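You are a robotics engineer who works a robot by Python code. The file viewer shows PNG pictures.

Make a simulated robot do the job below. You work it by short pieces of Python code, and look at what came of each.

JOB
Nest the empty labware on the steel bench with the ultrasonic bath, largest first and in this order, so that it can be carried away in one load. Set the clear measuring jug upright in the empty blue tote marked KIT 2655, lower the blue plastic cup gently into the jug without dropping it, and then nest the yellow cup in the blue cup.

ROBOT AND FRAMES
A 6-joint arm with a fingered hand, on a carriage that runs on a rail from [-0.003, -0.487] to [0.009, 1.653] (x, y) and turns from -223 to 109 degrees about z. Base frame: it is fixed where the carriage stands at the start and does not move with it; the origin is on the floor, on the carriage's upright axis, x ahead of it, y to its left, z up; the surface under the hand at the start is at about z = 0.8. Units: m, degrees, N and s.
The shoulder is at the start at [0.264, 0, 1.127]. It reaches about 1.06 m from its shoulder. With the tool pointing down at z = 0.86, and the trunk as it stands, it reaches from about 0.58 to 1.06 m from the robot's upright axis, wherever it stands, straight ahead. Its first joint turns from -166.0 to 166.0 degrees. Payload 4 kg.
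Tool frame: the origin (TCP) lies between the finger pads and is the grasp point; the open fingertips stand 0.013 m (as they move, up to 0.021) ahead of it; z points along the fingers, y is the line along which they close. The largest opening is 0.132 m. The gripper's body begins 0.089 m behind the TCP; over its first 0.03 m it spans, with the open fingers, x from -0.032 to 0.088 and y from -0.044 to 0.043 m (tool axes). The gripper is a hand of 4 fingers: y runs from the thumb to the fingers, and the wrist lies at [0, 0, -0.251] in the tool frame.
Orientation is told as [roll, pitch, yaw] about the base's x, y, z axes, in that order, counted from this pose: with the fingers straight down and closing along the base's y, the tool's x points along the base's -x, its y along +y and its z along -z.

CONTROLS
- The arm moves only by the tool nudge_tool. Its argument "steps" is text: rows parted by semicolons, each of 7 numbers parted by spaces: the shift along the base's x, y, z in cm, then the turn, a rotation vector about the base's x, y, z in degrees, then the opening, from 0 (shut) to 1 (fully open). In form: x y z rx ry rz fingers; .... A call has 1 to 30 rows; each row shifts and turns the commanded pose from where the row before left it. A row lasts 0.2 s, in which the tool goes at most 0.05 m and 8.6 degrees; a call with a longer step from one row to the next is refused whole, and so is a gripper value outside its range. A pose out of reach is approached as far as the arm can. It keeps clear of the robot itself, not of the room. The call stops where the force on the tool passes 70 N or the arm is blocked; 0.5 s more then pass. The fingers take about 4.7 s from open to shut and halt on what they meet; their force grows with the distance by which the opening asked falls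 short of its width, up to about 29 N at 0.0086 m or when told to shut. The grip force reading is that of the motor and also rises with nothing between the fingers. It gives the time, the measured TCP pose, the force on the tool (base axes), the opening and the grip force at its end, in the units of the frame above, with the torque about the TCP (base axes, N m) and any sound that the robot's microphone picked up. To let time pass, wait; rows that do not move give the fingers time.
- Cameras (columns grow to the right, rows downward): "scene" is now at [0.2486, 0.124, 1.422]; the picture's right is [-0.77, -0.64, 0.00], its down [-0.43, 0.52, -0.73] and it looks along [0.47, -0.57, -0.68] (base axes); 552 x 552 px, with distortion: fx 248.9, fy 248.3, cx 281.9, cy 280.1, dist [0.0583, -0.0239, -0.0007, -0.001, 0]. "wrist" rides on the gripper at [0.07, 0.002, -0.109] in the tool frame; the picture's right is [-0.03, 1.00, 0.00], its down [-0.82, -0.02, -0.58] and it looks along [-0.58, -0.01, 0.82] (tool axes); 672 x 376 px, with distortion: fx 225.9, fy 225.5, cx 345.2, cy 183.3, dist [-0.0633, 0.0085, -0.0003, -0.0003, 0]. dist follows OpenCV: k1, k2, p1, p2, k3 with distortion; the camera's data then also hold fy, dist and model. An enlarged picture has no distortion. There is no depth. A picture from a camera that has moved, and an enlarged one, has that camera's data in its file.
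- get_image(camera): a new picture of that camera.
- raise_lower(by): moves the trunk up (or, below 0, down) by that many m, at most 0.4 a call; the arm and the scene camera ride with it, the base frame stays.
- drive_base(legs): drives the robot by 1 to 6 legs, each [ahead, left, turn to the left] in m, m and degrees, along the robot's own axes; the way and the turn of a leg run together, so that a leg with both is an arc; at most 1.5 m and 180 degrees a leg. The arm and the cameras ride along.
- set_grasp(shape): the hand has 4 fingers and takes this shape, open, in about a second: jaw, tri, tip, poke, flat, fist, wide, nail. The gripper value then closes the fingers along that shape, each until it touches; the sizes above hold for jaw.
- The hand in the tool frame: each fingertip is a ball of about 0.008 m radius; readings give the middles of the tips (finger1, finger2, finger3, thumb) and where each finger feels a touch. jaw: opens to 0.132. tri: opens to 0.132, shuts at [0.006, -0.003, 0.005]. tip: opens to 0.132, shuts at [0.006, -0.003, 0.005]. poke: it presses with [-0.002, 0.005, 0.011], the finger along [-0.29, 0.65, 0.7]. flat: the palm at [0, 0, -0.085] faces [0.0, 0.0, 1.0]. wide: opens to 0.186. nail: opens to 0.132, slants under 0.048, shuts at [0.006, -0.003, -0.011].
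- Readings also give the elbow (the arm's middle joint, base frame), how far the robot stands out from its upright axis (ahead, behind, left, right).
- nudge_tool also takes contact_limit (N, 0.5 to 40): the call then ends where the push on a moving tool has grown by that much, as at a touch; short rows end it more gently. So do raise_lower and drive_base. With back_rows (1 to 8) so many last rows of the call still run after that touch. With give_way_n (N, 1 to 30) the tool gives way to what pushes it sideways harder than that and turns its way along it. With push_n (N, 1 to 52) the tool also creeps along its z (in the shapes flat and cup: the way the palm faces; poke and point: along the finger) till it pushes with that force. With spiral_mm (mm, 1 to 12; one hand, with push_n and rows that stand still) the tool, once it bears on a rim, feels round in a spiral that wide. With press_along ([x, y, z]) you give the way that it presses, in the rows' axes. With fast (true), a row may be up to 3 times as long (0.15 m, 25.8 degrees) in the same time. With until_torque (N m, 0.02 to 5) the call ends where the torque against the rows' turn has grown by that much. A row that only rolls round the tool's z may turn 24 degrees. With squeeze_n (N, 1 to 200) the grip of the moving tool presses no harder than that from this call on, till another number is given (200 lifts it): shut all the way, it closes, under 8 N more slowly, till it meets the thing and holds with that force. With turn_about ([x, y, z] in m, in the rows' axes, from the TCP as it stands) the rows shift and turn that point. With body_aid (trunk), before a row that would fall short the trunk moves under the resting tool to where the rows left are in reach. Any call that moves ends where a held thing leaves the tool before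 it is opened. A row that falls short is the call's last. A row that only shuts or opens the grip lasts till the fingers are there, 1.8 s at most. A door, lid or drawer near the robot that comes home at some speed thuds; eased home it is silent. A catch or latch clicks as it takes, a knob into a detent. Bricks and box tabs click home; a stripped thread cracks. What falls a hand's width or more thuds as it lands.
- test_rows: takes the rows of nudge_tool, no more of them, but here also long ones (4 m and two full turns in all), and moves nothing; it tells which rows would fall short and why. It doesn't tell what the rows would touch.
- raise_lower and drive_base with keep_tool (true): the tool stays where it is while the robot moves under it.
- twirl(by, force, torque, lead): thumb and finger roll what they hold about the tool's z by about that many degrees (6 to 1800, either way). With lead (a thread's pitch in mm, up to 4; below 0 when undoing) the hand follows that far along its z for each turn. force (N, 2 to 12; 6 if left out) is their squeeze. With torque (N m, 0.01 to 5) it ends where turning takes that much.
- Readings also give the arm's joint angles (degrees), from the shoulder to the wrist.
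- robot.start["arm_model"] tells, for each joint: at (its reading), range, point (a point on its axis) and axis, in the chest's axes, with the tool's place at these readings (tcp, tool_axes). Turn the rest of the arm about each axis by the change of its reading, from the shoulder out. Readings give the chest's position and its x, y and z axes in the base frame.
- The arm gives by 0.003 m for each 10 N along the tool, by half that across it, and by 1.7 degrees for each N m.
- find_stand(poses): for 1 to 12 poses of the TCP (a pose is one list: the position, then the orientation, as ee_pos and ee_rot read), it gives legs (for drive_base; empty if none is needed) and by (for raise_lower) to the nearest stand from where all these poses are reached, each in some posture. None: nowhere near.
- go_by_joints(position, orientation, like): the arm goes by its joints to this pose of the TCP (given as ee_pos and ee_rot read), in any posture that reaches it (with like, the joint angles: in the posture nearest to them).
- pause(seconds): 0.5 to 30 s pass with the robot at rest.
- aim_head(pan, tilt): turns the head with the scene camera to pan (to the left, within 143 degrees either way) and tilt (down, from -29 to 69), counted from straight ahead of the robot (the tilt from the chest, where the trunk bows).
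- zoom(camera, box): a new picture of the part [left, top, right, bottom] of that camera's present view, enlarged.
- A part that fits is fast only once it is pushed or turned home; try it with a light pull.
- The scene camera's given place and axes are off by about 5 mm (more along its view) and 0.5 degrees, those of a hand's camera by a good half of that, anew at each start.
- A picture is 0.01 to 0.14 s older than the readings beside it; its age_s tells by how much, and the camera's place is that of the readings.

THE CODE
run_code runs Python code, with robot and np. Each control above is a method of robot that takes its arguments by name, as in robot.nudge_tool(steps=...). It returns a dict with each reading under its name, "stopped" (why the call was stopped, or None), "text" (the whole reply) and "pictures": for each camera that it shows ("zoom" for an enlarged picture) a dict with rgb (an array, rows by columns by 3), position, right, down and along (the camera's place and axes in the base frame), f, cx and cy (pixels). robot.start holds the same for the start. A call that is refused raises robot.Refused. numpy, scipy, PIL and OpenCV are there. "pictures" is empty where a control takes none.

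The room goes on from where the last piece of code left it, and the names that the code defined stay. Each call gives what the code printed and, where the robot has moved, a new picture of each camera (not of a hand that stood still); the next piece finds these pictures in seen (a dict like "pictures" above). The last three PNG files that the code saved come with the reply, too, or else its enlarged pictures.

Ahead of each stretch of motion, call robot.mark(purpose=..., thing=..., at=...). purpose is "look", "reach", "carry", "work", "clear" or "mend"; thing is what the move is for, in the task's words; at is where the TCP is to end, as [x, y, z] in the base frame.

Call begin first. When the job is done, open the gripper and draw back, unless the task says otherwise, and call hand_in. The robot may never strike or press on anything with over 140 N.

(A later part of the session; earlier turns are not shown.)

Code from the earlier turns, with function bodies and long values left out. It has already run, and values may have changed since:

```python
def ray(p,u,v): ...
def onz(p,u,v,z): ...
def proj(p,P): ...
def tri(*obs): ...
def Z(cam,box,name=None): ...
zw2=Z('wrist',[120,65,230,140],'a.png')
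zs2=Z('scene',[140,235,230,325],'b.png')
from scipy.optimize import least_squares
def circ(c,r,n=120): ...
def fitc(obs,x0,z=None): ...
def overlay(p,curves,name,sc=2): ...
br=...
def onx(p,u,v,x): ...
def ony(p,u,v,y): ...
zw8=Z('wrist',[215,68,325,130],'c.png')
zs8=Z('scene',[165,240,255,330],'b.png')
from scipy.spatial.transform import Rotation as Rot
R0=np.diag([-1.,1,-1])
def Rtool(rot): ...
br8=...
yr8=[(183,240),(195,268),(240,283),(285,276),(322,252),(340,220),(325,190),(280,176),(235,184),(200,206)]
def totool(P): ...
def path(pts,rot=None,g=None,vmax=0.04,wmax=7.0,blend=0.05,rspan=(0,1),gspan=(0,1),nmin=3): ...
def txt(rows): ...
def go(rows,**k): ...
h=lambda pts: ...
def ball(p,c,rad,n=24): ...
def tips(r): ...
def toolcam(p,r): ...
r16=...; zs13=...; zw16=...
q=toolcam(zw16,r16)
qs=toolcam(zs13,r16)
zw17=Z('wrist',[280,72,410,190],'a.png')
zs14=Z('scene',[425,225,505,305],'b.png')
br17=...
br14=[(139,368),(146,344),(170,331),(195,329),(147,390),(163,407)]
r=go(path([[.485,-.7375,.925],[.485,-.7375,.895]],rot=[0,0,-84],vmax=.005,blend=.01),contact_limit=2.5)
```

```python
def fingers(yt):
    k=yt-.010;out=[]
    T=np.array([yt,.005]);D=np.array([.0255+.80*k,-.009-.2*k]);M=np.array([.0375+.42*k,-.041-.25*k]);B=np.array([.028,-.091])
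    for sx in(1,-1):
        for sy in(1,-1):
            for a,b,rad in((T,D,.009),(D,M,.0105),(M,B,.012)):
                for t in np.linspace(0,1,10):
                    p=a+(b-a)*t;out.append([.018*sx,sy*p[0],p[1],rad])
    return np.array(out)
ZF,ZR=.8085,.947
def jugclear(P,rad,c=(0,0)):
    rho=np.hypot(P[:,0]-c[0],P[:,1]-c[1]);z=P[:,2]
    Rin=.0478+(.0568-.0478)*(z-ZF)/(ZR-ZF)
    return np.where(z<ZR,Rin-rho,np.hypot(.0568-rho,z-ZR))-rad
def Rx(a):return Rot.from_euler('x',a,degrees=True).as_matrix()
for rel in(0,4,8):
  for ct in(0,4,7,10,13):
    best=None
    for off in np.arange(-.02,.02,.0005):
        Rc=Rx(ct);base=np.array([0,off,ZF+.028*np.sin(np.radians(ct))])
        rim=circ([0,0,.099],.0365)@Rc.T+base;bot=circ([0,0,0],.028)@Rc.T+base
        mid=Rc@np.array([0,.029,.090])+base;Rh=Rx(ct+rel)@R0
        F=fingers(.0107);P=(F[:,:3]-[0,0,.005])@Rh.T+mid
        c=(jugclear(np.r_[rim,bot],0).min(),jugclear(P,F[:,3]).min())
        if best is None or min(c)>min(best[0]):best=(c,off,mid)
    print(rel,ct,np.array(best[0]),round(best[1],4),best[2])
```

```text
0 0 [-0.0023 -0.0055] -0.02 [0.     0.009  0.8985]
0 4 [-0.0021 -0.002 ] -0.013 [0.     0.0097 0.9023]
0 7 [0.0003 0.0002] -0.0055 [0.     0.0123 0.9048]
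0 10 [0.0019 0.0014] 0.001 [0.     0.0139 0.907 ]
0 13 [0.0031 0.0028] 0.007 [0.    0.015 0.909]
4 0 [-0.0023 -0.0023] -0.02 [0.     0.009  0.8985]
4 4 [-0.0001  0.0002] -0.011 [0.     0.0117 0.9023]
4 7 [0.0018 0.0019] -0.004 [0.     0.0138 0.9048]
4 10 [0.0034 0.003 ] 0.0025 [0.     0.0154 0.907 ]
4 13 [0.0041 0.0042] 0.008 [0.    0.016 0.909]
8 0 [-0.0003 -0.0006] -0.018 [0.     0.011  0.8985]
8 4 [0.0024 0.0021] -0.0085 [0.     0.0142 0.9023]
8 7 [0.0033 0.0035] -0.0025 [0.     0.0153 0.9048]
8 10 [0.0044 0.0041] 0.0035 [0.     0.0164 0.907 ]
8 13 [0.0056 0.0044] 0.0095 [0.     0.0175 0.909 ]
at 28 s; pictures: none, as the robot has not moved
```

```python
def pinchpose(c,zr,yaw,rel=8,d=.009):
    u=np.array([-np.sin(np.radians(yaw)),np.cos(np.radians(yaw)),0])
    mid=np.array([c[0],c[1],zr-d])+.029*u
    return mid-.005*Rtool([rel,0,yaw])[:,2]
pp=pinchpose([.4846,-.7368],.8995,-84);print(pp)
robot.mark(purpose="reach",thing="blue plastic cup",at=[float(v) for v in pp])
p0=np.array(r['ee_pos'])
r=go(path([[p0[0],p0[1],.928],[pp[0],pp[1],.928],[pp[0],pp[1],.917]],rot=[8,0,-84],g=.13,vmax=.015,blend=.012,rspan=(.25,.85),gspan=(.25,.8)))
r=go(path([pp],rot=[8,0,-84],vmax=.005),contact_limit=3)
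zw19=Z('wrist',[230,70,430,230],'a.png');r19=r
zs16=Z('scene',[415,240,495,320],'b.png')
```

```text
[ 0.5127 -0.7338  0.8955]
clock: 29.8
ee_pos: [0.5129, -0.7325, 0.9163]
ee_rot: [8.0, -0.3, -84.1]
wrist_force: [0.7, 0.3, -0.5]
torque: [-0.03, 0.01, 0.0]
grip_width: 0.023
finger_force: 0.0
shape: wide
fingertips: [[0.0174, 0.0204, 0.0047], [-0.0171, 0.0202, 0.0045], [-0.0182, -0.0201, 0.0068], [0.0183, -0.0202, 0.0052]]
joint angles: [68.1, 39.7, 0.0, 100.3, 12.4, 38.1, -83.7]
joints allow a turn about the tool's z of: [250.0, -90.0]
stopped None
clock: 31.6
ee_pos: [0.5131, -0.7349, 0.8961]
ee_rot: [8.2, 0.2, -84.1]
wrist_force: [0.1, 0.0, 0.2]
torque: [0.04, -0.01, 0.01]
grip_width: 0.023
finger_force: 0.3
shape: wide
fingertips: [[0.0174, 0.0204, 0.0047], [-0.0171, 0.0202, 0.0045], [-0.0182, -0.0201, 0.0068], [0.0183, -0.0202, 0.0052]]
joint angles: [68.3, 42.0, 0.0, 99.9, 13.5, 36.7, -84.9]
joints allow a turn about the tool's z of: [250.0, -80.0]
stopped None
at 32 s; pictures: scene, wrist, a.png, b.png
```

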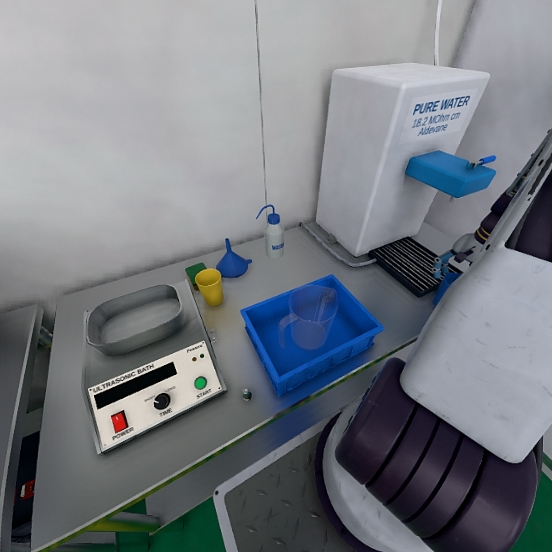

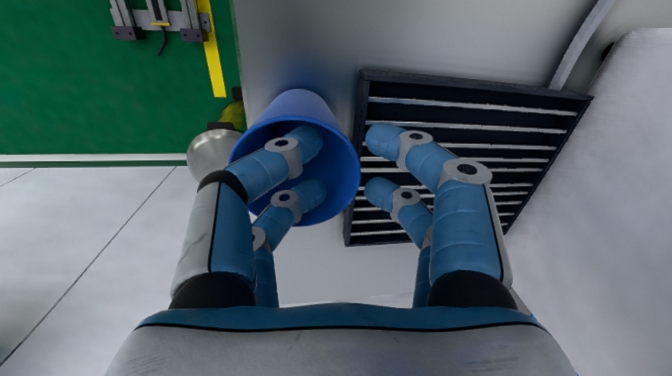

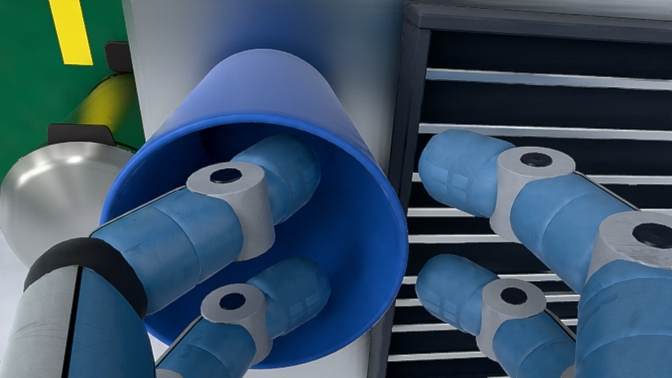

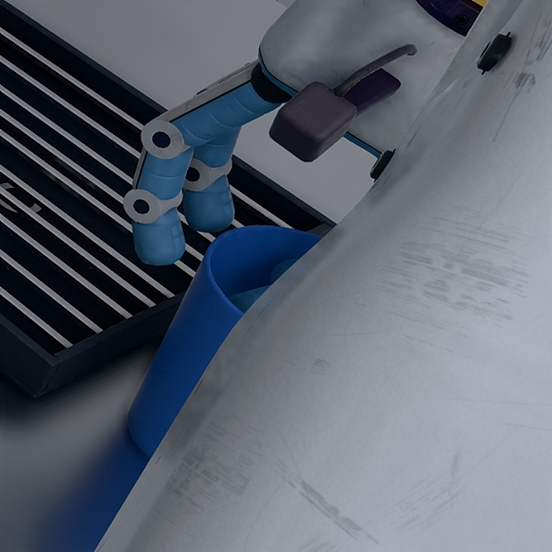

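```python
r=go([[0,0,0,0,0,0,0]]*2,squeeze_n=7.5)
zw20=Z('wrist',[230,70,430,230],'a.png');r20=r
zs17=Z('scene',[415,240,495,320],'b.png')
```

```text
clock: 33.2
ee_pos: [0.5129, -0.7349, 0.8963]
ee_rot: [8.2, 0.2, -84.2]
wrist_force: [0.4, -0.3, -0.4]
mean force: [-0.15, 0.42, -0.06]
torque: [-0.01, 0.04, 0.05]
grip_width: 0.0011
finger_force: 7.2
shape: wide
fingertips: [[0.0179, 0.0112, 0.0052], [-0.0177, 0.0109, 0.0052], [-0.0179, -0.0075, 0.0051], [0.0184, -0.0057, 0.0049]]
touch: [[0.0147, 0.0055, 0.0033], [-0.0173, 0.0047, 0.0035], [-0.0232, -0.0048, 0.0085], [0.0218, -0.0016, 0.0057]]
joint angles: [68.3, 42.0, 0.0, 99.9, 13.4, 36.8, -84.8]
joints allow a turn about the tool's z of: [250.0, -80.0]
stopped None
at 33 s; pictures: scene, wrist, a.png, b.png
```

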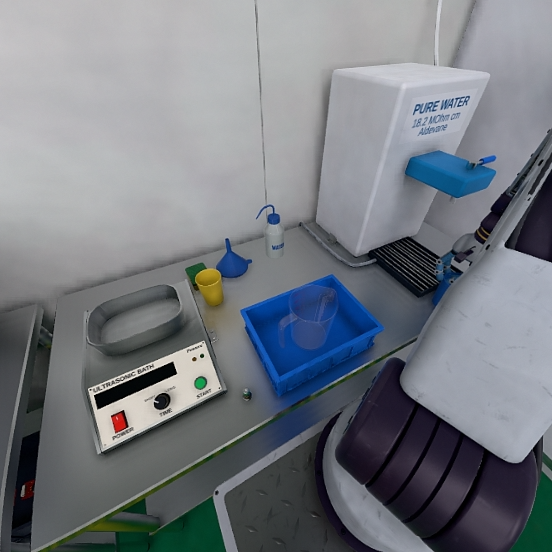

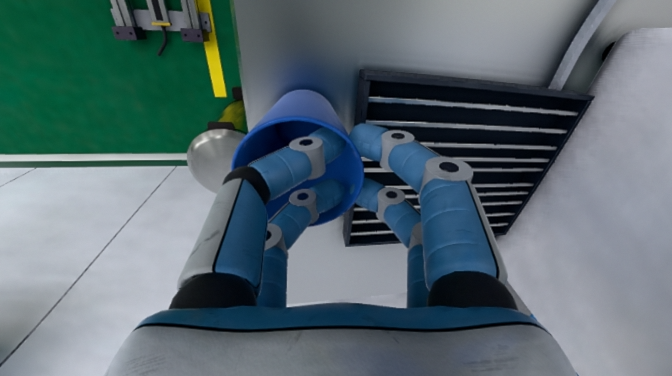

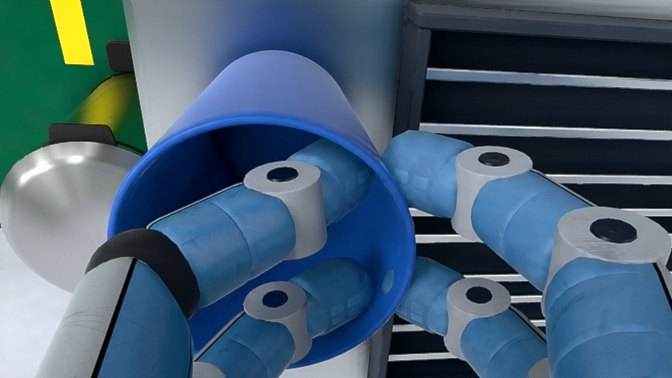

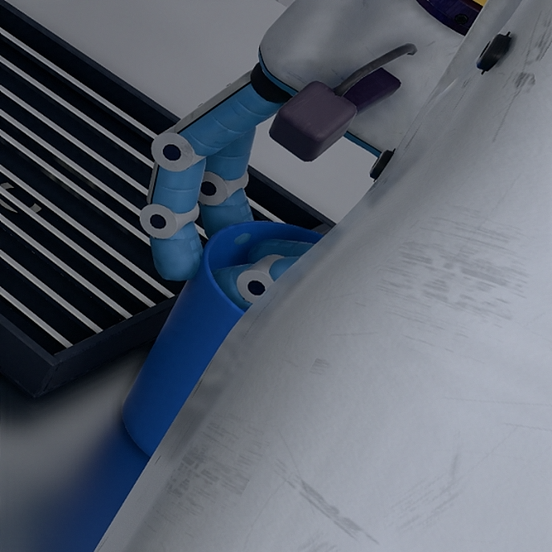

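```python
robot.mark(purpose="carry",thing="blue plastic cup",at=[0.585,-0.292,0.91])
r=go(path([[.513,-.735,.925],[.515,-.70,.955]],vmax=.02,blend=.02))
zw21=Z('wrist',[230,70,430,230],'a.png');r21=r
```

```text
clock: 34.7
ee_pos: [0.5139, -0.6997, 0.9562]
ee_rot: [8.3, 0.0, -84.2]
wrist_force: [-0.6, 0.4, -0.1]
torque: [0.0, -0.02, 0.0]
grip_width: 0.0007
finger_force: 7.4
shape: wide
fingertips: [[0.0181, 0.0108, 0.0047], [-0.0186, 0.0097, 0.0048], [-0.0179, -0.0075, 0.0051], [0.0184, -0.0057, 0.0049]]
touch: [[0.0153, 0.0056, 0.0051], [-0.0174, 0.0053, 0.0041], [-0.0218, -0.0042, 0.0052], [0.0212, -0.0022, 0.0063]]
joint angles: [66.8, 33.3, 0.0, 105.2, 12.5, 39.7, -82.2]
joints allow a turn about the tool's z of: [250.0, -90.0]
stopped None
at 35 s; pictures: scene, wrist, a.png
```

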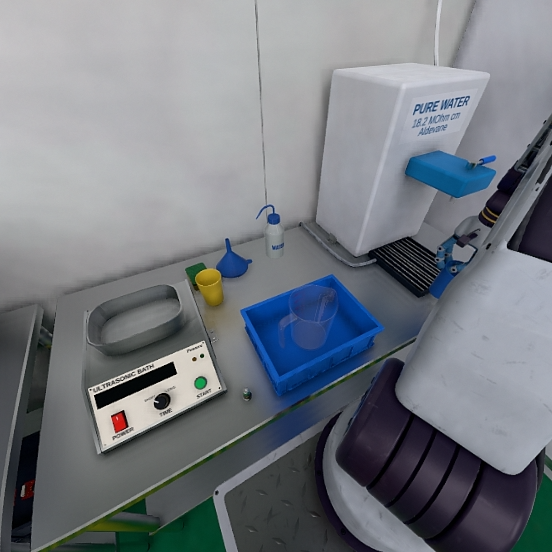

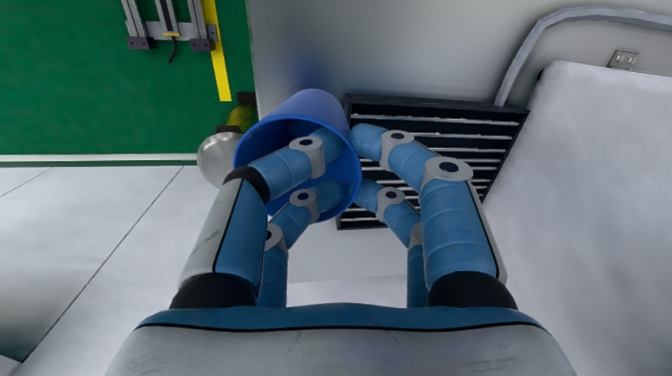

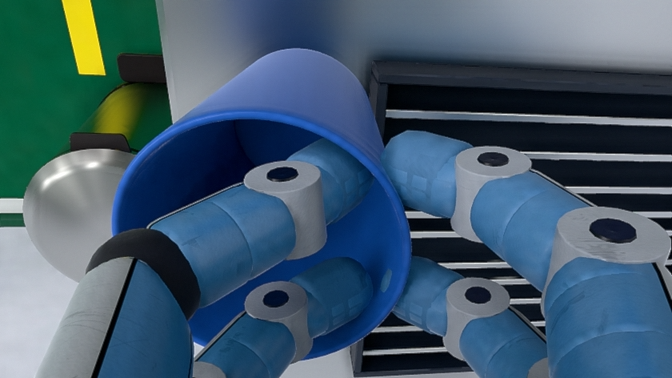

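```python
def cupR(x):return Rot.from_rotvec([x[3],x[4],0]).as_matrix()
def cupcurves(x,n=360,rt=.0363,rb=.028,H=.099):
    R=cupR(x);return circ([0,0,0],rt,n)@R.T+x[:3],circ([0,0,H],rb,n)@R.T+x[:3]
def dcurve(uv,pt):
    a,b=uv[:-1],uv[1:];d=b-a;t=np.clip(((pt-a)*d).sum(1)/(d*d).sum(1),0,1)
    v=pt-(a+d*t[:,None]);i=np.argmin((v*v).sum(1));return np.linalg.norm(v[i])*np.sign(d[i,0]*v[i,1]-d[i,1]*v[i,0])
def fitcup(obs,x0=(0,-.028,0,0,0),**k):
    def res(x):
        A,B=cupcurves(x,**k);o=[]
        for q,rim,bot in obs:
            a,b=proj(q,A),proj(q,B)
            o+=[dcurve(a,np.array(p,float)) for p in rim]+[dcurve(b,np.array(p,float)) for p in bot]
        return np.array(o)
    s=least_squares(res,np.array(x0,float),x_scale=[.001]*3+[.01]*2);x=s.x
    print('rim centre',x[:3],'tilt',np.degrees(x[3:]),'rim at pinch',cupR(x)@[0,.03,0]+x[:3],'res',np.abs(s.fun).max().round(1));return x
x19=fitcup([(toolcam(zw19,r19),[(101,213),(120,170),(165,132),(240,113),(310,124),(370,160),(402,205),(409,250),(392,305),(340,350),(280,368),(150,333)],[(220,62),(240,51),(265,48),(290,53),(315,69)])])
x21=fitcup([(toolcam(zw21,r21),[(111,220),(125,172),(165,131),(235,109),(305,121),(365,157),(400,205),(412,255),(395,305),(345,348),(190,340)],[(255,62),(275,51),(300,48),(325,54),(350,72)])])
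zw22=Z('wrist',[230,70,430,230])
print(np.abs(zw22['rgb'].astype(float)-zw21['rgb']).mean())
overlay(toolcam(zw22,r21),cupcurves(x21,60),'a.png')
```

```text
rim centre [-0.001  -0.0284 -0.0048] tilt [ 8.1079 -0.1643] rim at pinch [-0.001   0.0013 -0.0006] res 1.0
rim centre [-0.0013 -0.0272 -0.0026] tilt [ 1.0822 -0.4774] rim at pinch [-0.0013  0.0028 -0.0021] res 1.8
0.9379304190812128
at 35 s; pictures: a.png
```

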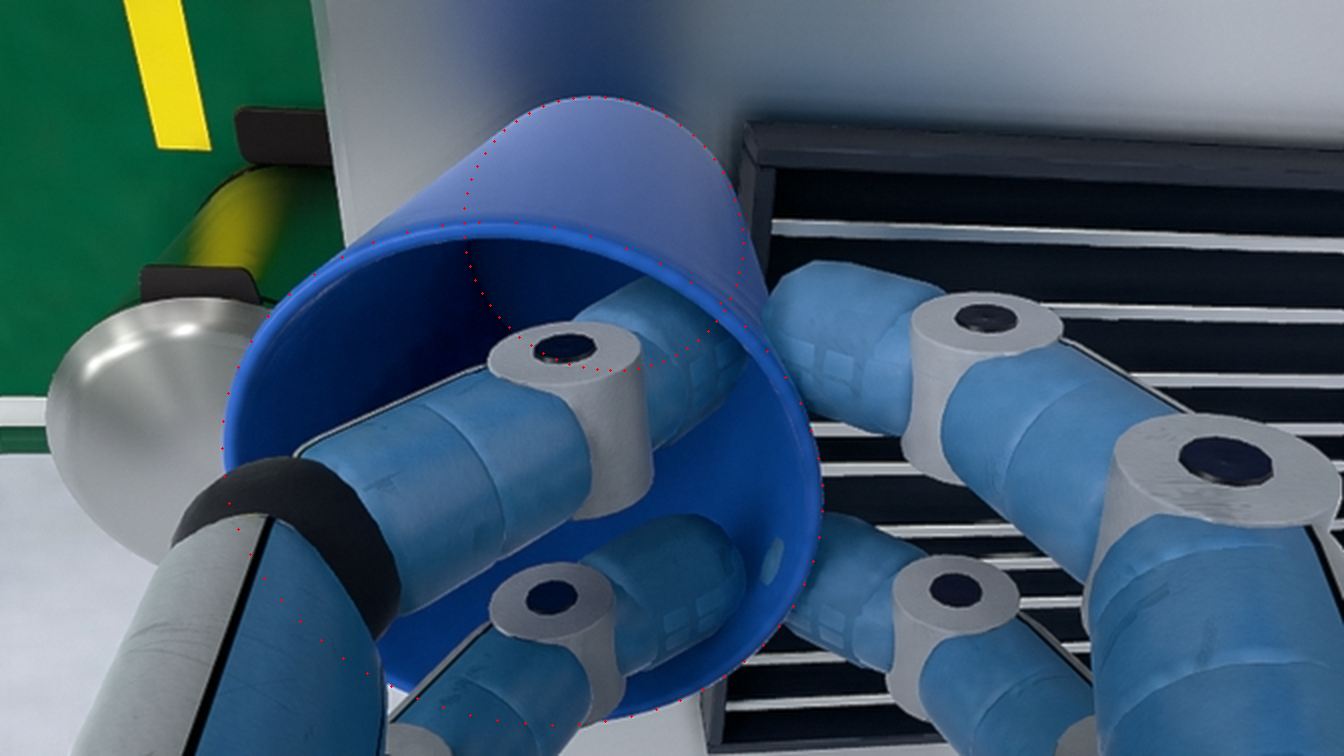

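```python
from scipy.optimize import minimize
JC=np.array([.5808,-.3045])
def plan(x,rot,yt=.0103,zf=ZF):
    Rt=Rtool(rot);A,B=cupcurves(x,90);C=np.r_[A,B]@Rt.T;F=fingers(yt);P=F[:,:3]@Rt.T
    z=zf-C[:,2].min()
    def cl(v):
        t=np.array([v[0],v[1],z]);return jugclear(C+t,0).min(),jugclear(P+t,F[:,3]).min()
    s=minimize(lambda v:-min(cl(v)),Rt[:2,1]*.012,method='Nelder-Mead',options=dict(xatol=1e-5,fatol=1e-6))
    return np.array([JC[0]+s.x[0],JC[1]+s.x[1],z]),np.array(cl(s.x))
for ro in(8,11,13,15,17,20):print(ro,plan(x21,[ro,0,-20]))
tp,_=plan(x21,[15,0,-20])
rows=path([[.53,-.57,1.06],[tp[0],tp[1],1.075]],rot=[15,0,-20],vmax=.03,wmax=5,blend=.1,rspan=(.1,1))
t=robot.test_rows(steps=txt(rows+[[0,0,-4.5,0,0,0,0]]*4));print(len(rows),t['text'])
if t['text'].startswith('every row'):
    robot.mark(purpose="carry",thing="blue plastic cup",at=[float(v) for v in tp])
    r=go(rows)
    zw23=Z('wrist',[230,70,430,230],'a.png');r23=r
    zs18=Z('scene',[245,205,395,355],'b.png')
```

```text
8 (array([ 0.5846, -0.2941,  0.9113]), array([0.0018, 0.0018]))
11 (array([ 0.585 , -0.293 ,  0.9135]), array([0.0032, 0.0032]))
13 (array([ 0.5852, -0.2925,  0.9147]), array([0.0041, 0.0041]))
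15 (array([ 0.5853, -0.292 ,  0.9158]), array([0.0049, 0.0049]))
17 (array([ 0.5854, -0.2918,  0.9168]), array([0.0056, 0.0056]))
20 (array([ 0.5853, -0.2922,  0.9181]), array([0.0036, 0.0036]))
17 every row is in reach
fingertips at the last pose, as now bent (base frame): [[0.573, -0.277, 0.891], [0.607, -0.289, 0.892], [0.601, -0.305, 0.887], [0.568, -0.291, 0.887]]
clock: 38.5
ee_pos: [0.5859, -0.2917, 1.0739]
ee_rot: [14.9, 0.2, -19.8]
wrist_force: [-0.2, -0.2, -0.2]
torque: [0.01, 0.0, 0.01]
grip_width: 0.0012
finger_force: 7.7
shape: wide
fingertips: [[0.0181, 0.0108, 0.0047], [-0.0186, 0.0097, 0.0048], [-0.0179, -0.0075, 0.0051], [0.0184, -0.0057, 0.0049]]
touch: [[0.0151, 0.0042, 0.0043], [-0.0166, 0.0052, 0.0037], [-0.0221, -0.0043, 0.006], [0.0211, -0.0011, 0.0046]]
joint angles: [26.3, 0.2, 0.0, 134.4, 19.6, 49.2, -109.9]
joints allow a turn about the tool's z of: [280.0, -60.0]
stopped None
at 39 s; pictures: scene, wrist, a.png, b.png
```

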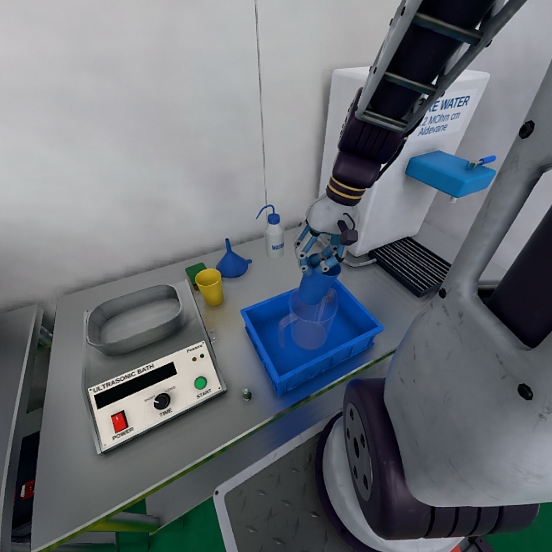

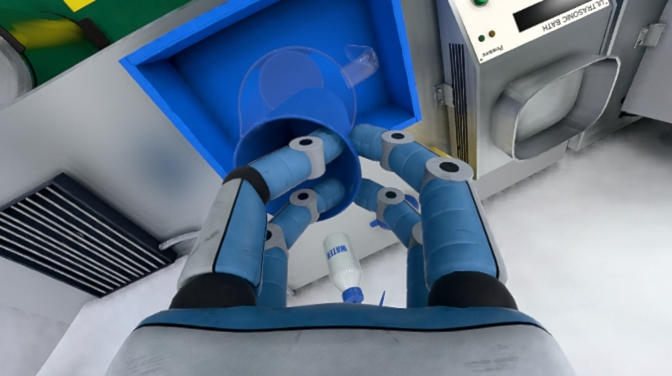

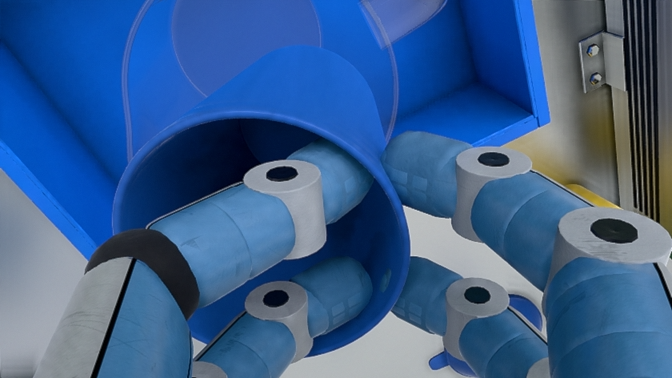

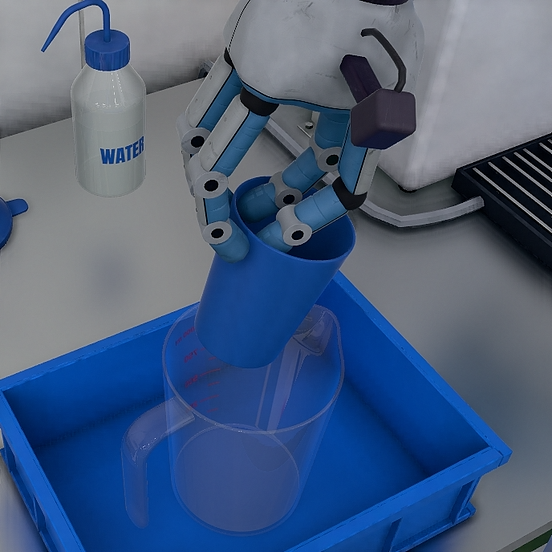

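```python
x23=fitcup([(toolcam(zw23,r23),[(112,220),(126,172),(165,131),(235,108),(305,121),(365,157),(400,205),(411,255),(394,305),(345,347),(190,339)],[(258,60),(278,48),(303,45),(328,51),(353,69)])])
zw24=Z('wrist',[225,35,385,150])
overlay(zw24,[circ([JC[0],JC[1],ZR],.059,60),circ([JC[0],JC[1],ZF],.0478,40)],'a.png')
overlay(toolcam(zs18,r23),cupcurves(x23,60),'b.png')
for ro in(11,13,15):print(ro,plan(x23,[ro,0,-20]))
```

```text
rim centre [-0.0009 -0.0261 -0.0015] tilt [0.3136 0.0738] rim at pinch [-0.0009  0.0039 -0.0013] res 2.5
11 (array([ 0.5848, -0.2936,  0.9145]), array([0.004, 0.004]))
13 (array([ 0.5849, -0.2931,  0.9156]), array([0.0048, 0.0048]))
15 (array([ 0.5851, -0.2927,  0.9167]), array([0.0056, 0.0056]))
at 39 s; pictures: a.png, b.png
```

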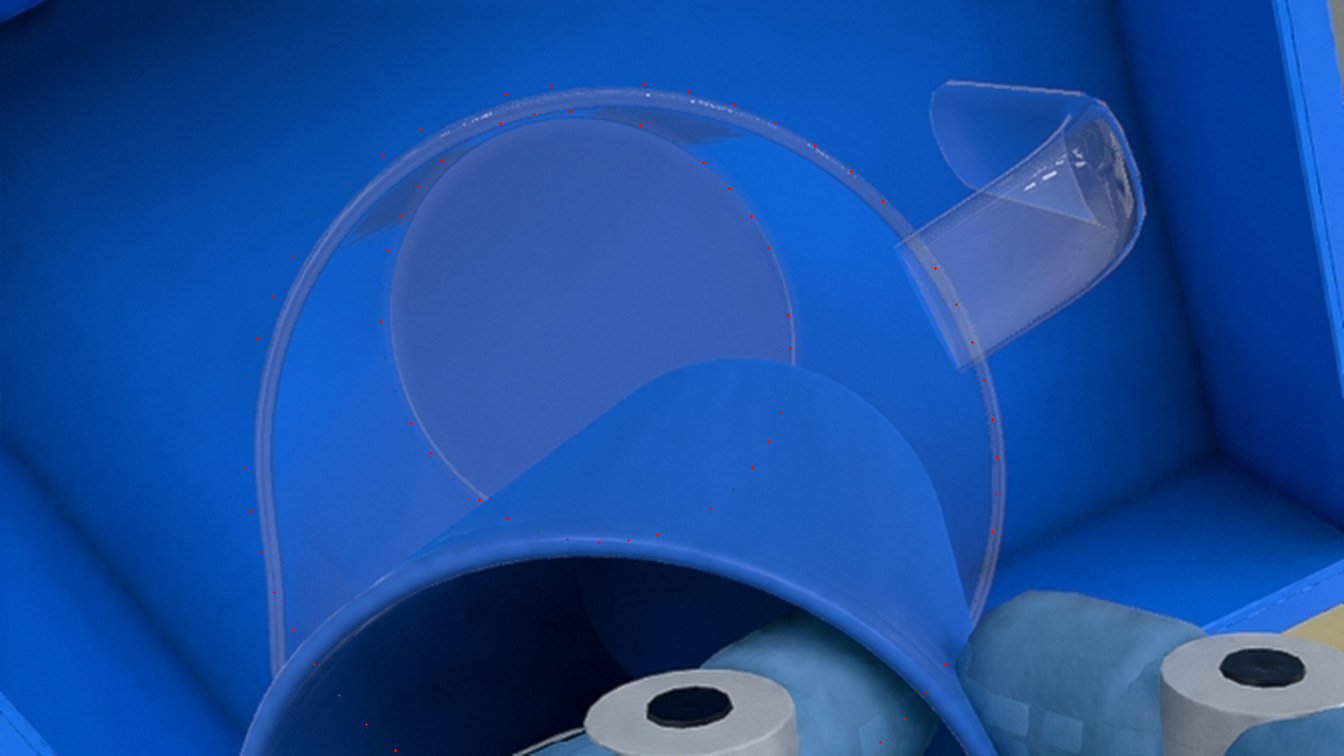

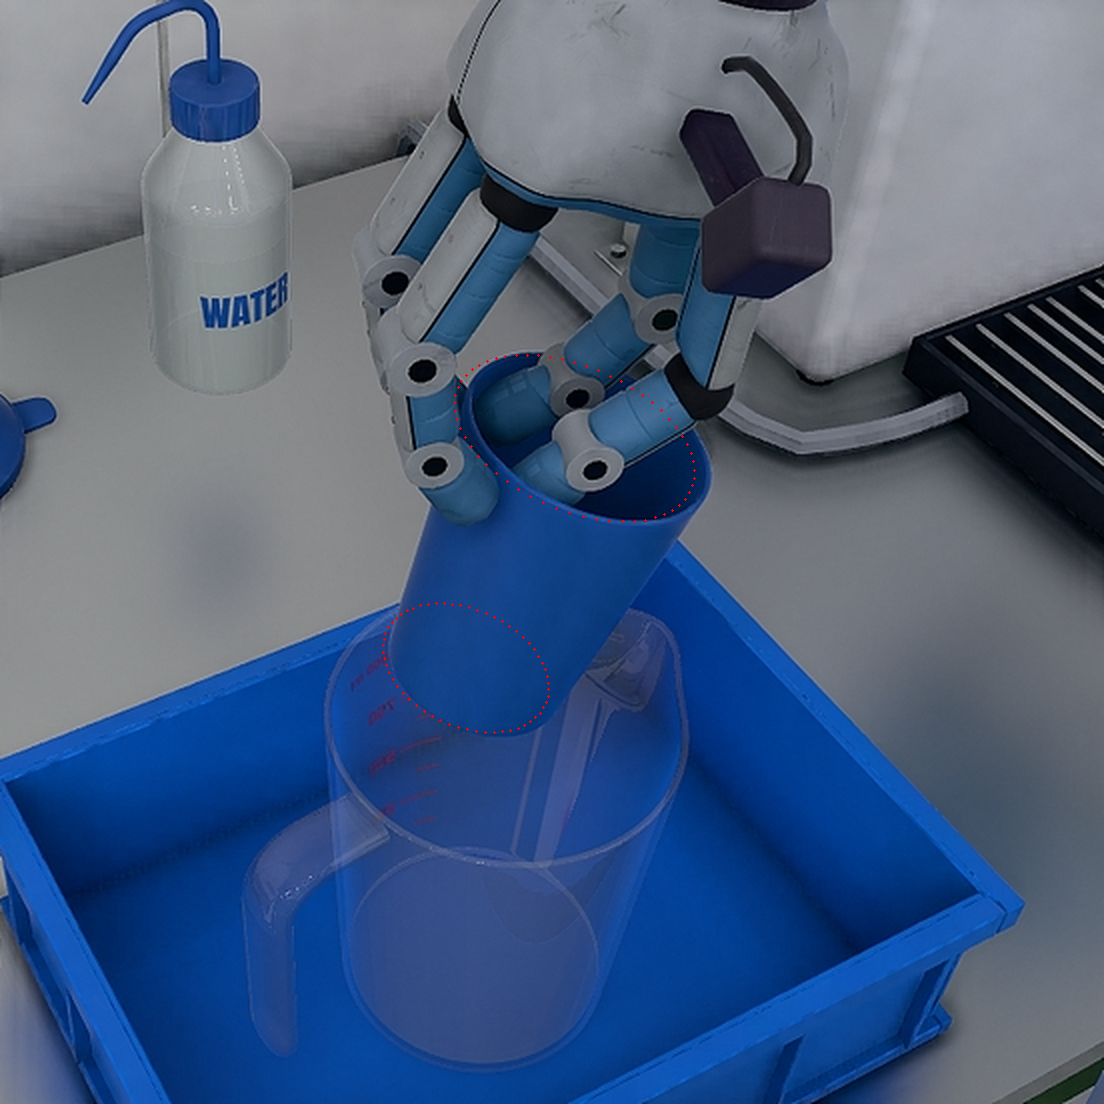

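```python
JC=np.array([.5812,-.3035])
robot.mark(purpose="carry",thing="blue plastic cup",at=[.5853,-.2922,.914])
r=go(path([[.5853,-.2922,.955]],rot=[12,0,-20],vmax=.02))
if r['stopped'] is None:
    r=go(path([[.5853,-.2922,.908]],rot=[12,0,-20],vmax=.003),contact_limit=2)
zw25=Z('wrist',[200,50,480,260],'a.png');r25=r
zs19=Z('scene',[268,262,360,354],'b.png')
```

```text
clock: 40.5
ee_pos: [0.5852, -0.2927, 0.9539]
ee_rot: [12.0, 0.1, -19.8]
wrist_force: [-0.2, -0.1, -0.9]
torque: [0.0, 0.01, 0.01]
grip_width: 0.0012
finger_force: 7.4
shape: wide
fingertips: [[0.0181, 0.0108, 0.0047], [-0.0186, 0.0097, 0.0048], [-0.0179, -0.0075, 0.0051], [0.0184, -0.0057, 0.0049]]
touch: [[0.0152, 0.0054, 0.0044], [-0.0167, 0.005, 0.0037], [-0.0216, -0.0037, 0.0056], [0.0216, -0.0019, 0.0049]]
joint angles: [24.4, 14.6, 0.0, 141.4, 26.4, 27.7, -118.6]
joints allow a turn about the tool's z of: [290.0, -50.0]
stopped None
clock: 44.6
ee_pos: [0.5858, -0.2931, 0.9122]
ee_rot: [11.9, -0.3, -19.8]
wrist_force: [0.5, -0.2, -0.4]
torque: [0.0, -0.01, 0.01]
grip_width: 0.0012
finger_force: 7.6
shape: wide
fingertips: [[0.0181, 0.0108, 0.0047], [-0.0182, 0.0109, 0.0053], [-0.0179, -0.0075, 0.0051], [0.0184, -0.0057, 0.0049]]
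touch: [[0.0152, 0.0056, 0.0045], [-0.0179, 0.0054, 0.0048], [-0.0217, -0.0044, 0.0064], [0.0207, -0.002, 0.0041]]
joint angles: [24.6, 21.4, 0.0, 142.7, 36.5, 20.3, -129.6]
joints allow a turn about the tool's z of: [300.0, -40.0]
stopped in row 18: the force on the tool changed by as much as was asked; the commanded pose now lies on the row's line, as far along as the tool got
stopped stopped in row 18: the force on the tool changed by as much as was asked; the commanded pose now lies on the row's line, as far along as the tool got
at 45 s; pictures: scene, wrist, a.png, b.png
```

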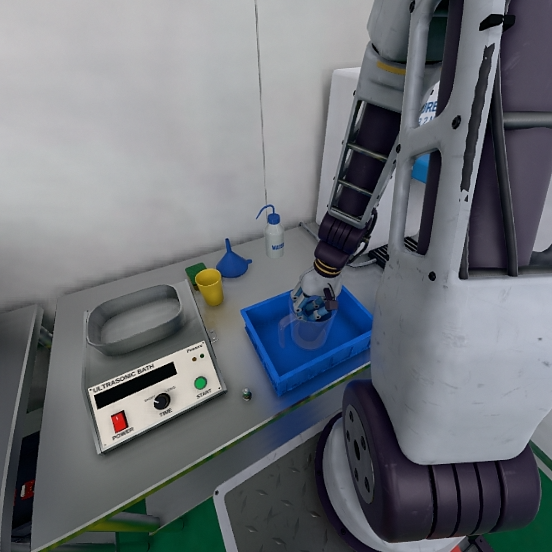

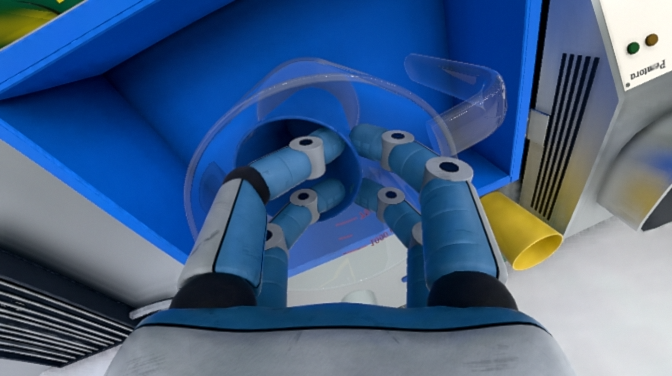

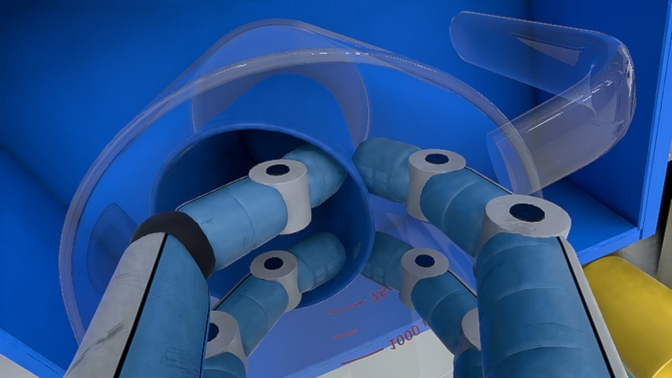

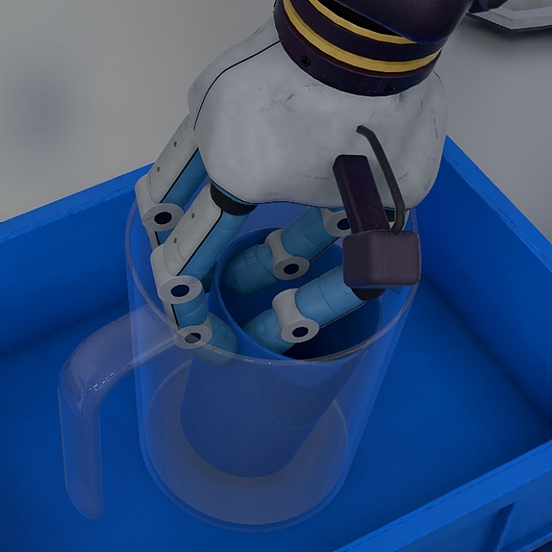

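```python
robot.mark(purpose="clear",thing="blue plastic cup",at=[.586,-.293,.99])
g=.06
r=go([[0,0,0,0,0,0,g]]+[[0,0,d,0,0,0,g] for d in (.1,.2,.2,.2,.3,.5,.9,1.4,1.7,1.5,.8)])
zw26=Z('wrist',[200,40,440,220],'a.png');r26=r
zs20=Z('scene',[268,270,360,362],'b.png')
```

```text
clock: 48.2
ee_pos: [0.5862, -0.2928, 0.989]
ee_rot: [11.9, -0.3, -19.8]
wrist_force: [0.7, -0.3, -0.3]
torque: [0.0, -0.01, 0.0]
grip_width: 0.0112
finger_force: 0.0
shape: wide
fingertips: [[0.0181, 0.013, 0.0052], [-0.0187, 0.0123, 0.0059], [-0.0179, -0.013, 0.005], [0.0179, -0.0136, 0.0047]]
joint angles: [24.4, 9.4, 0.0, 140.2, 22.3, 32.9, -113.6]
joints allow a turn about the tool's z of: [280.0, -60.0]
stopped None
at 48 s; pictures: scene, wrist, a.png, b.png
```

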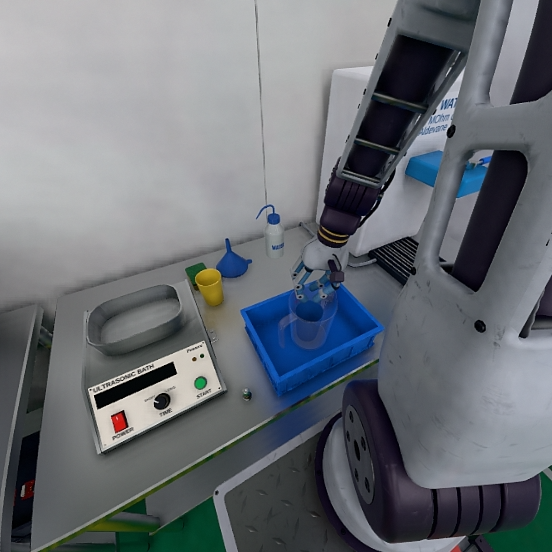

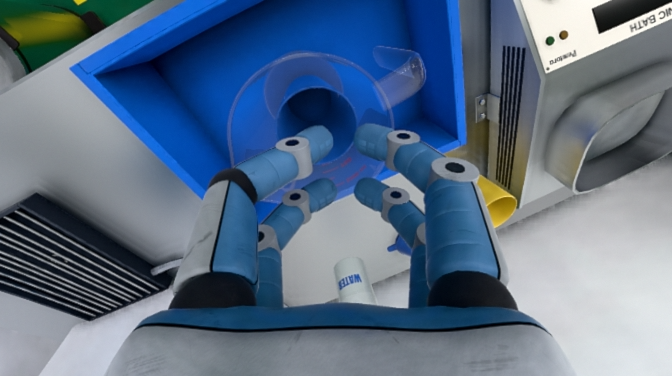

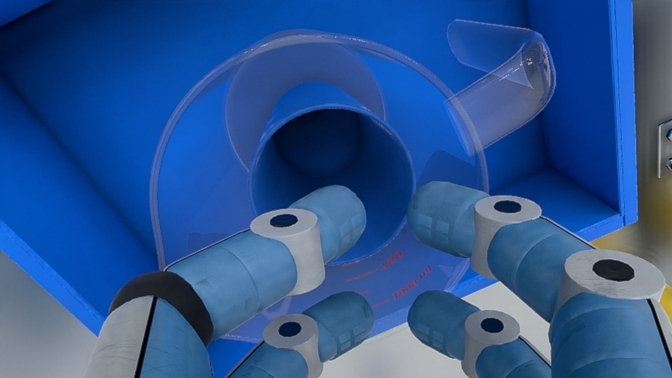

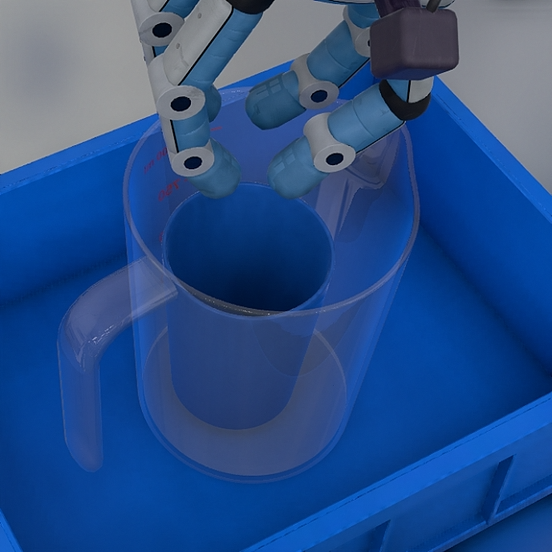

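```python
b26=[(248,180),(258,143),(285,115),(330,103),(375,113),(405,145),(416,180),(408,222),(385,250),(350,263)]
b20=[(162,245),(172,212),(195,192),(250,181),(310,207),(333,250),(326,290),(240,320),(195,304)]
print([fitc([(zw26,b26)],[.58,-.3,.9,.036],z=z) for z in(.903,.906,.909)])
print(fitc([(zw26,b26),(zs20,b20)],[.58,-.3,.9,.036]))
print('jug',fitc([(zw26,[(150,185),(168,120),(215,65),(300,29),(380,42),(440,82),(478,135),(490,185)])],[.58,-.3,.947,.059],z=.947))
zw27=Z('wrist',[455,160,545,245],'a.png')
zs21=Z('scene',[150,245,250,345],'b.png')
print('bath corner',tri((zs2,110,336),(zs8,133,239)))
```

```text
[(array([ 0.5911, -0.3011,  0.903 ,  0.0377]), np.float64(0.0009228163814866616)), (array([ 0.5899, -0.3009,  0.906 ,  0.0371]), np.float64(0.0009084943443255847)), (array([ 0.5887, -0.3007,  0.909 ,  0.0365]), np.float64(0.000894172306553101))]
(array([ 0.5892, -0.302 ,  0.904 ,  0.0375]), np.float64(0.0031409943813857227))
jug (array([ 0.5829, -0.3037,  0.947 ,  0.0589]), np.float64(0.0008335528687215613))
bath corner (array([ 0.8778, -0.0519,  0.8843]), [0.0003, 0.0003])
at 48 s; pictures: a.png, b.png
```

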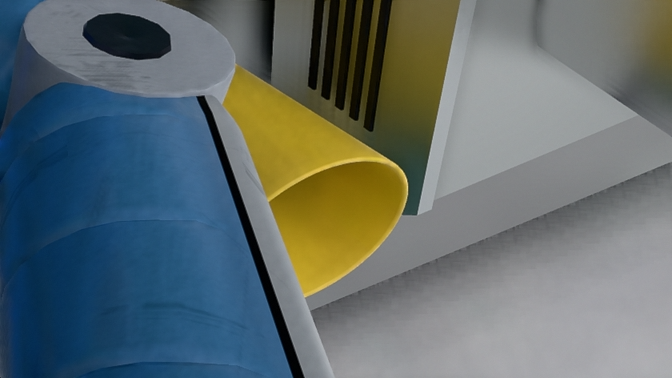

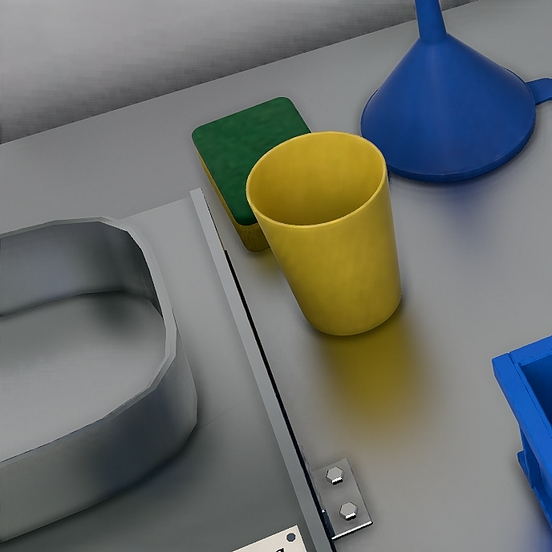

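```python
rows=path([[.79,-.145,.995],[.8196,-.1228,.945]],rot=[0,0,-65],g=.13,vmax=.04,blend=.06)
t=robot.test_rows(steps=txt(rows+[[0,0,-2.5,0,0,0,.13]]*2));print(len(rows),t['text'])
if t['text'].startswith('every row'):
    robot.mark(purpose="reach",thing="yellow cup",at=[.8196,-.1228,.895])
    r=go(rows)
    zw28=Z('wrist',[290,60,470,200],'a.png');r28=r
    zs22=Z('scene',[160,225,255,320],'b.png')
```

```text
10 every row is in reach
fingertips at the last pose, as now bent (base frame): [[0.823, -0.102, 0.891], [0.839, -0.134, 0.891], [0.815, -0.145, 0.891], [0.799, -0.113, 0.891]]
clock: 50.7
ee_pos: [0.8185, -0.123, 0.9444]
ee_rot: [-0.1, -0.1, -65.1]
wrist_force: [-1.3, 0.1, -0.1]
torque: [-0.02, 0.01, -0.01]
grip_width: 0.0222
finger_force: 0.0
shape: wide
fingertips: [[0.0175, 0.0201, 0.005], [-0.0175, 0.0188, 0.005], [-0.0178, -0.0192, 0.006], [0.018, -0.0189, 0.0058]]
joint angles: [-8.2, 35.7, 0.0, 102.2, -0.1, 42.2, -16.5]
joints allow a turn about the tool's z of: [190.0, -150.0]
stopped None
at 51 s; pictures: scene, wrist, a.png, b.png
```

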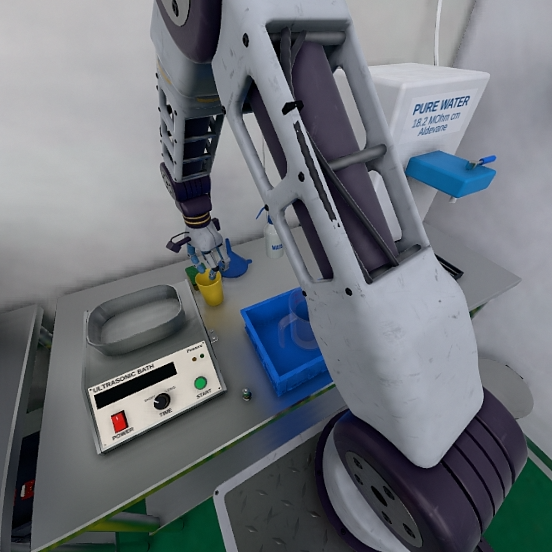

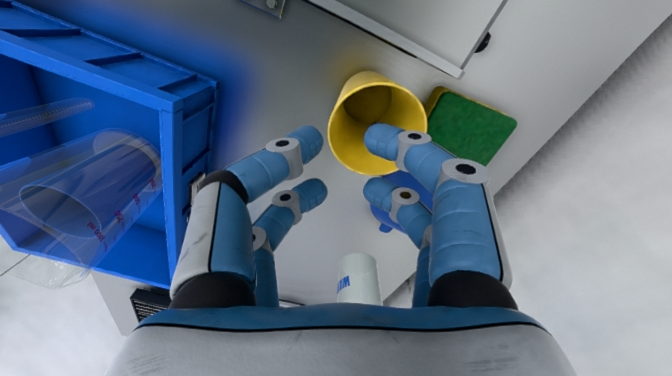

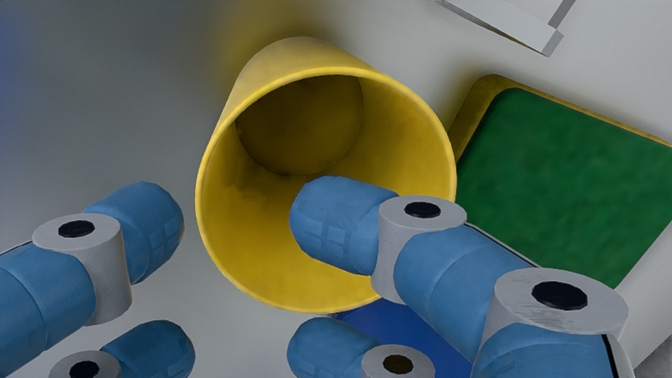

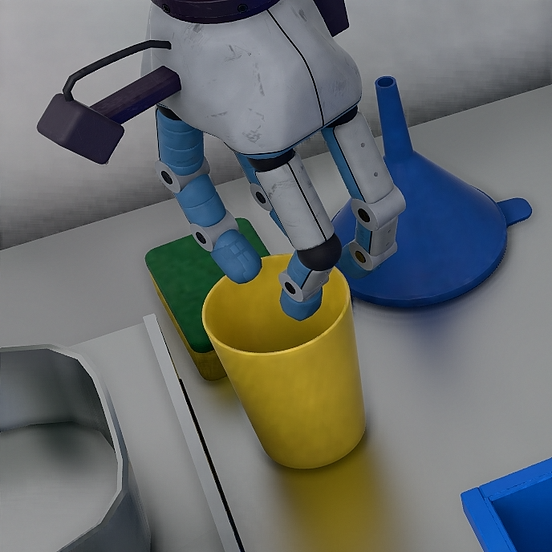

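```python
y28=[(194,205),(205,152),(235,108),(280,77),(335,66),(385,75),(425,103),(450,145),(457,185),(205,252),(240,293),(310,313),(370,303)]
y28i=[(201,205),(212,154),(241,113),(284,84),(335,74),(383,83),(420,110),(442,148)]
print([fitc([(zw28,y28)],[.84,-.11,.9,.036],z=z) for z in(.895,.8995,.904)])
print('inner',fitc([(zw28,y28i)],[.84,-.11,.9,.036],z=.8995))
print(fitc([(zw28,y28),(zs8,yr8)],[.84,-.11,.9,.036]))
print(fitc([(zw28,y28),(zw27,[(270,198),(310,170),(360,156),(395,163),(409,190),(395,230),(360,266),(305,298)])],[.84,-.11,.9,.036]))
print('base',fitc([(zw28,[(250,60),(272,43),(300,37),(330,43),(348,54)])],[.84,-.11,.8,.028],z=.80))
```

```text
[(array([ 0.8396, -0.1117,  0.895 ,  0.0373]), np.float64(0.0005410030083336376)), (array([ 0.8382, -0.1102,  0.8995,  0.0363]), np.float64(0.000525681884448112)), (array([ 0.8369, -0.1087,  0.904 ,  0.0352]), np.float64(0.0005103606958366327))]
inner (array([ 0.838 , -0.1098,  0.8995,  0.034 ]), np.float64(0.00019887013354429744))
(array([ 0.8381, -0.1095,  0.9006,  0.0365]), np.float64(0.0016611484116556899))
(array([ 0.8383, -0.1103,  0.8991,  0.0366]), np.float64(0.0014666605214619169))
base (array([ 0.8397, -0.1115,  0.8   ,  0.0297]), np.float64(0.0002470201312542511))
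at 51 s; pictures: none, as the robot has not moved
```

```python
robot.mark(purpose="reach",thing="yellow cup",at=[.8127,-.1224,.8962])
r=go(path([[.8127,-.1224,.92],[.8127,-.1224,.8962]],rot=[0,0,-65],vmax=.012,blend=.01))
if r['stopped'] is None and abs(r['wrist_force'][2])<2.5:
    r=go([[0,0,0,0,0,0,0]]*2,squeeze_n=7.5)
zw29=Z('wrist',[270,70,470,230],'a.png');r29=r
```

```text
clock: 52.4
ee_pos: [0.8136, -0.1242, 0.8971]
ee_rot: [0.0, -0.1, -65.1]
wrist_force: [0.7, 0.1, 0.2]
torque: [-0.01, -0.03, 0.02]
grip_width: 0.0222
finger_force: 0.0
shape: wide
fingertips: [[0.0175, 0.0201, 0.005], [-0.0175, 0.0188, 0.005], [-0.0178, -0.0192, 0.006], [0.018, -0.0189, 0.0058]]
joint angles: [-8.4, 39.6, 0.0, 104.2, 0.0, 36.2, -16.4]
joints allow a turn about the tool's z of: [190.0, -150.0]
stopped None
clock: 54.0
ee_pos: [0.8137, -0.1241, 0.8973]
ee_rot: [0.0, -0.1, -65.1]
wrist_force: [-0.3, 0.6, 0.2]
mean force: [-0.19, 0.05, 0.28]
torque: [0.01, -0.02, 0.02]
grip_width: 0.0013
finger_force: 7.5
shape: wide
fingertips: [[0.0182, 0.0094, 0.0049], [-0.0183, 0.0099, 0.0055], [-0.0173, -0.0072, 0.0051], [0.0185, -0.0072, 0.0047]]
touch: [[0.0231, 0.007, 0.0047], [-0.0238, 0.0057, 0.0051], [-0.0151, -0.0023, 0.0041], [0.0168, -0.0027, 0.0047]]
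joint angles: [-8.4, 39.6, 0.0, 104.2, 0.0, 36.2, -16.5]
joints allow a turn about the tool's z of: [190.0, -150.0]
stopped None
at 54 s; pictures: scene, wrist, a.png
```

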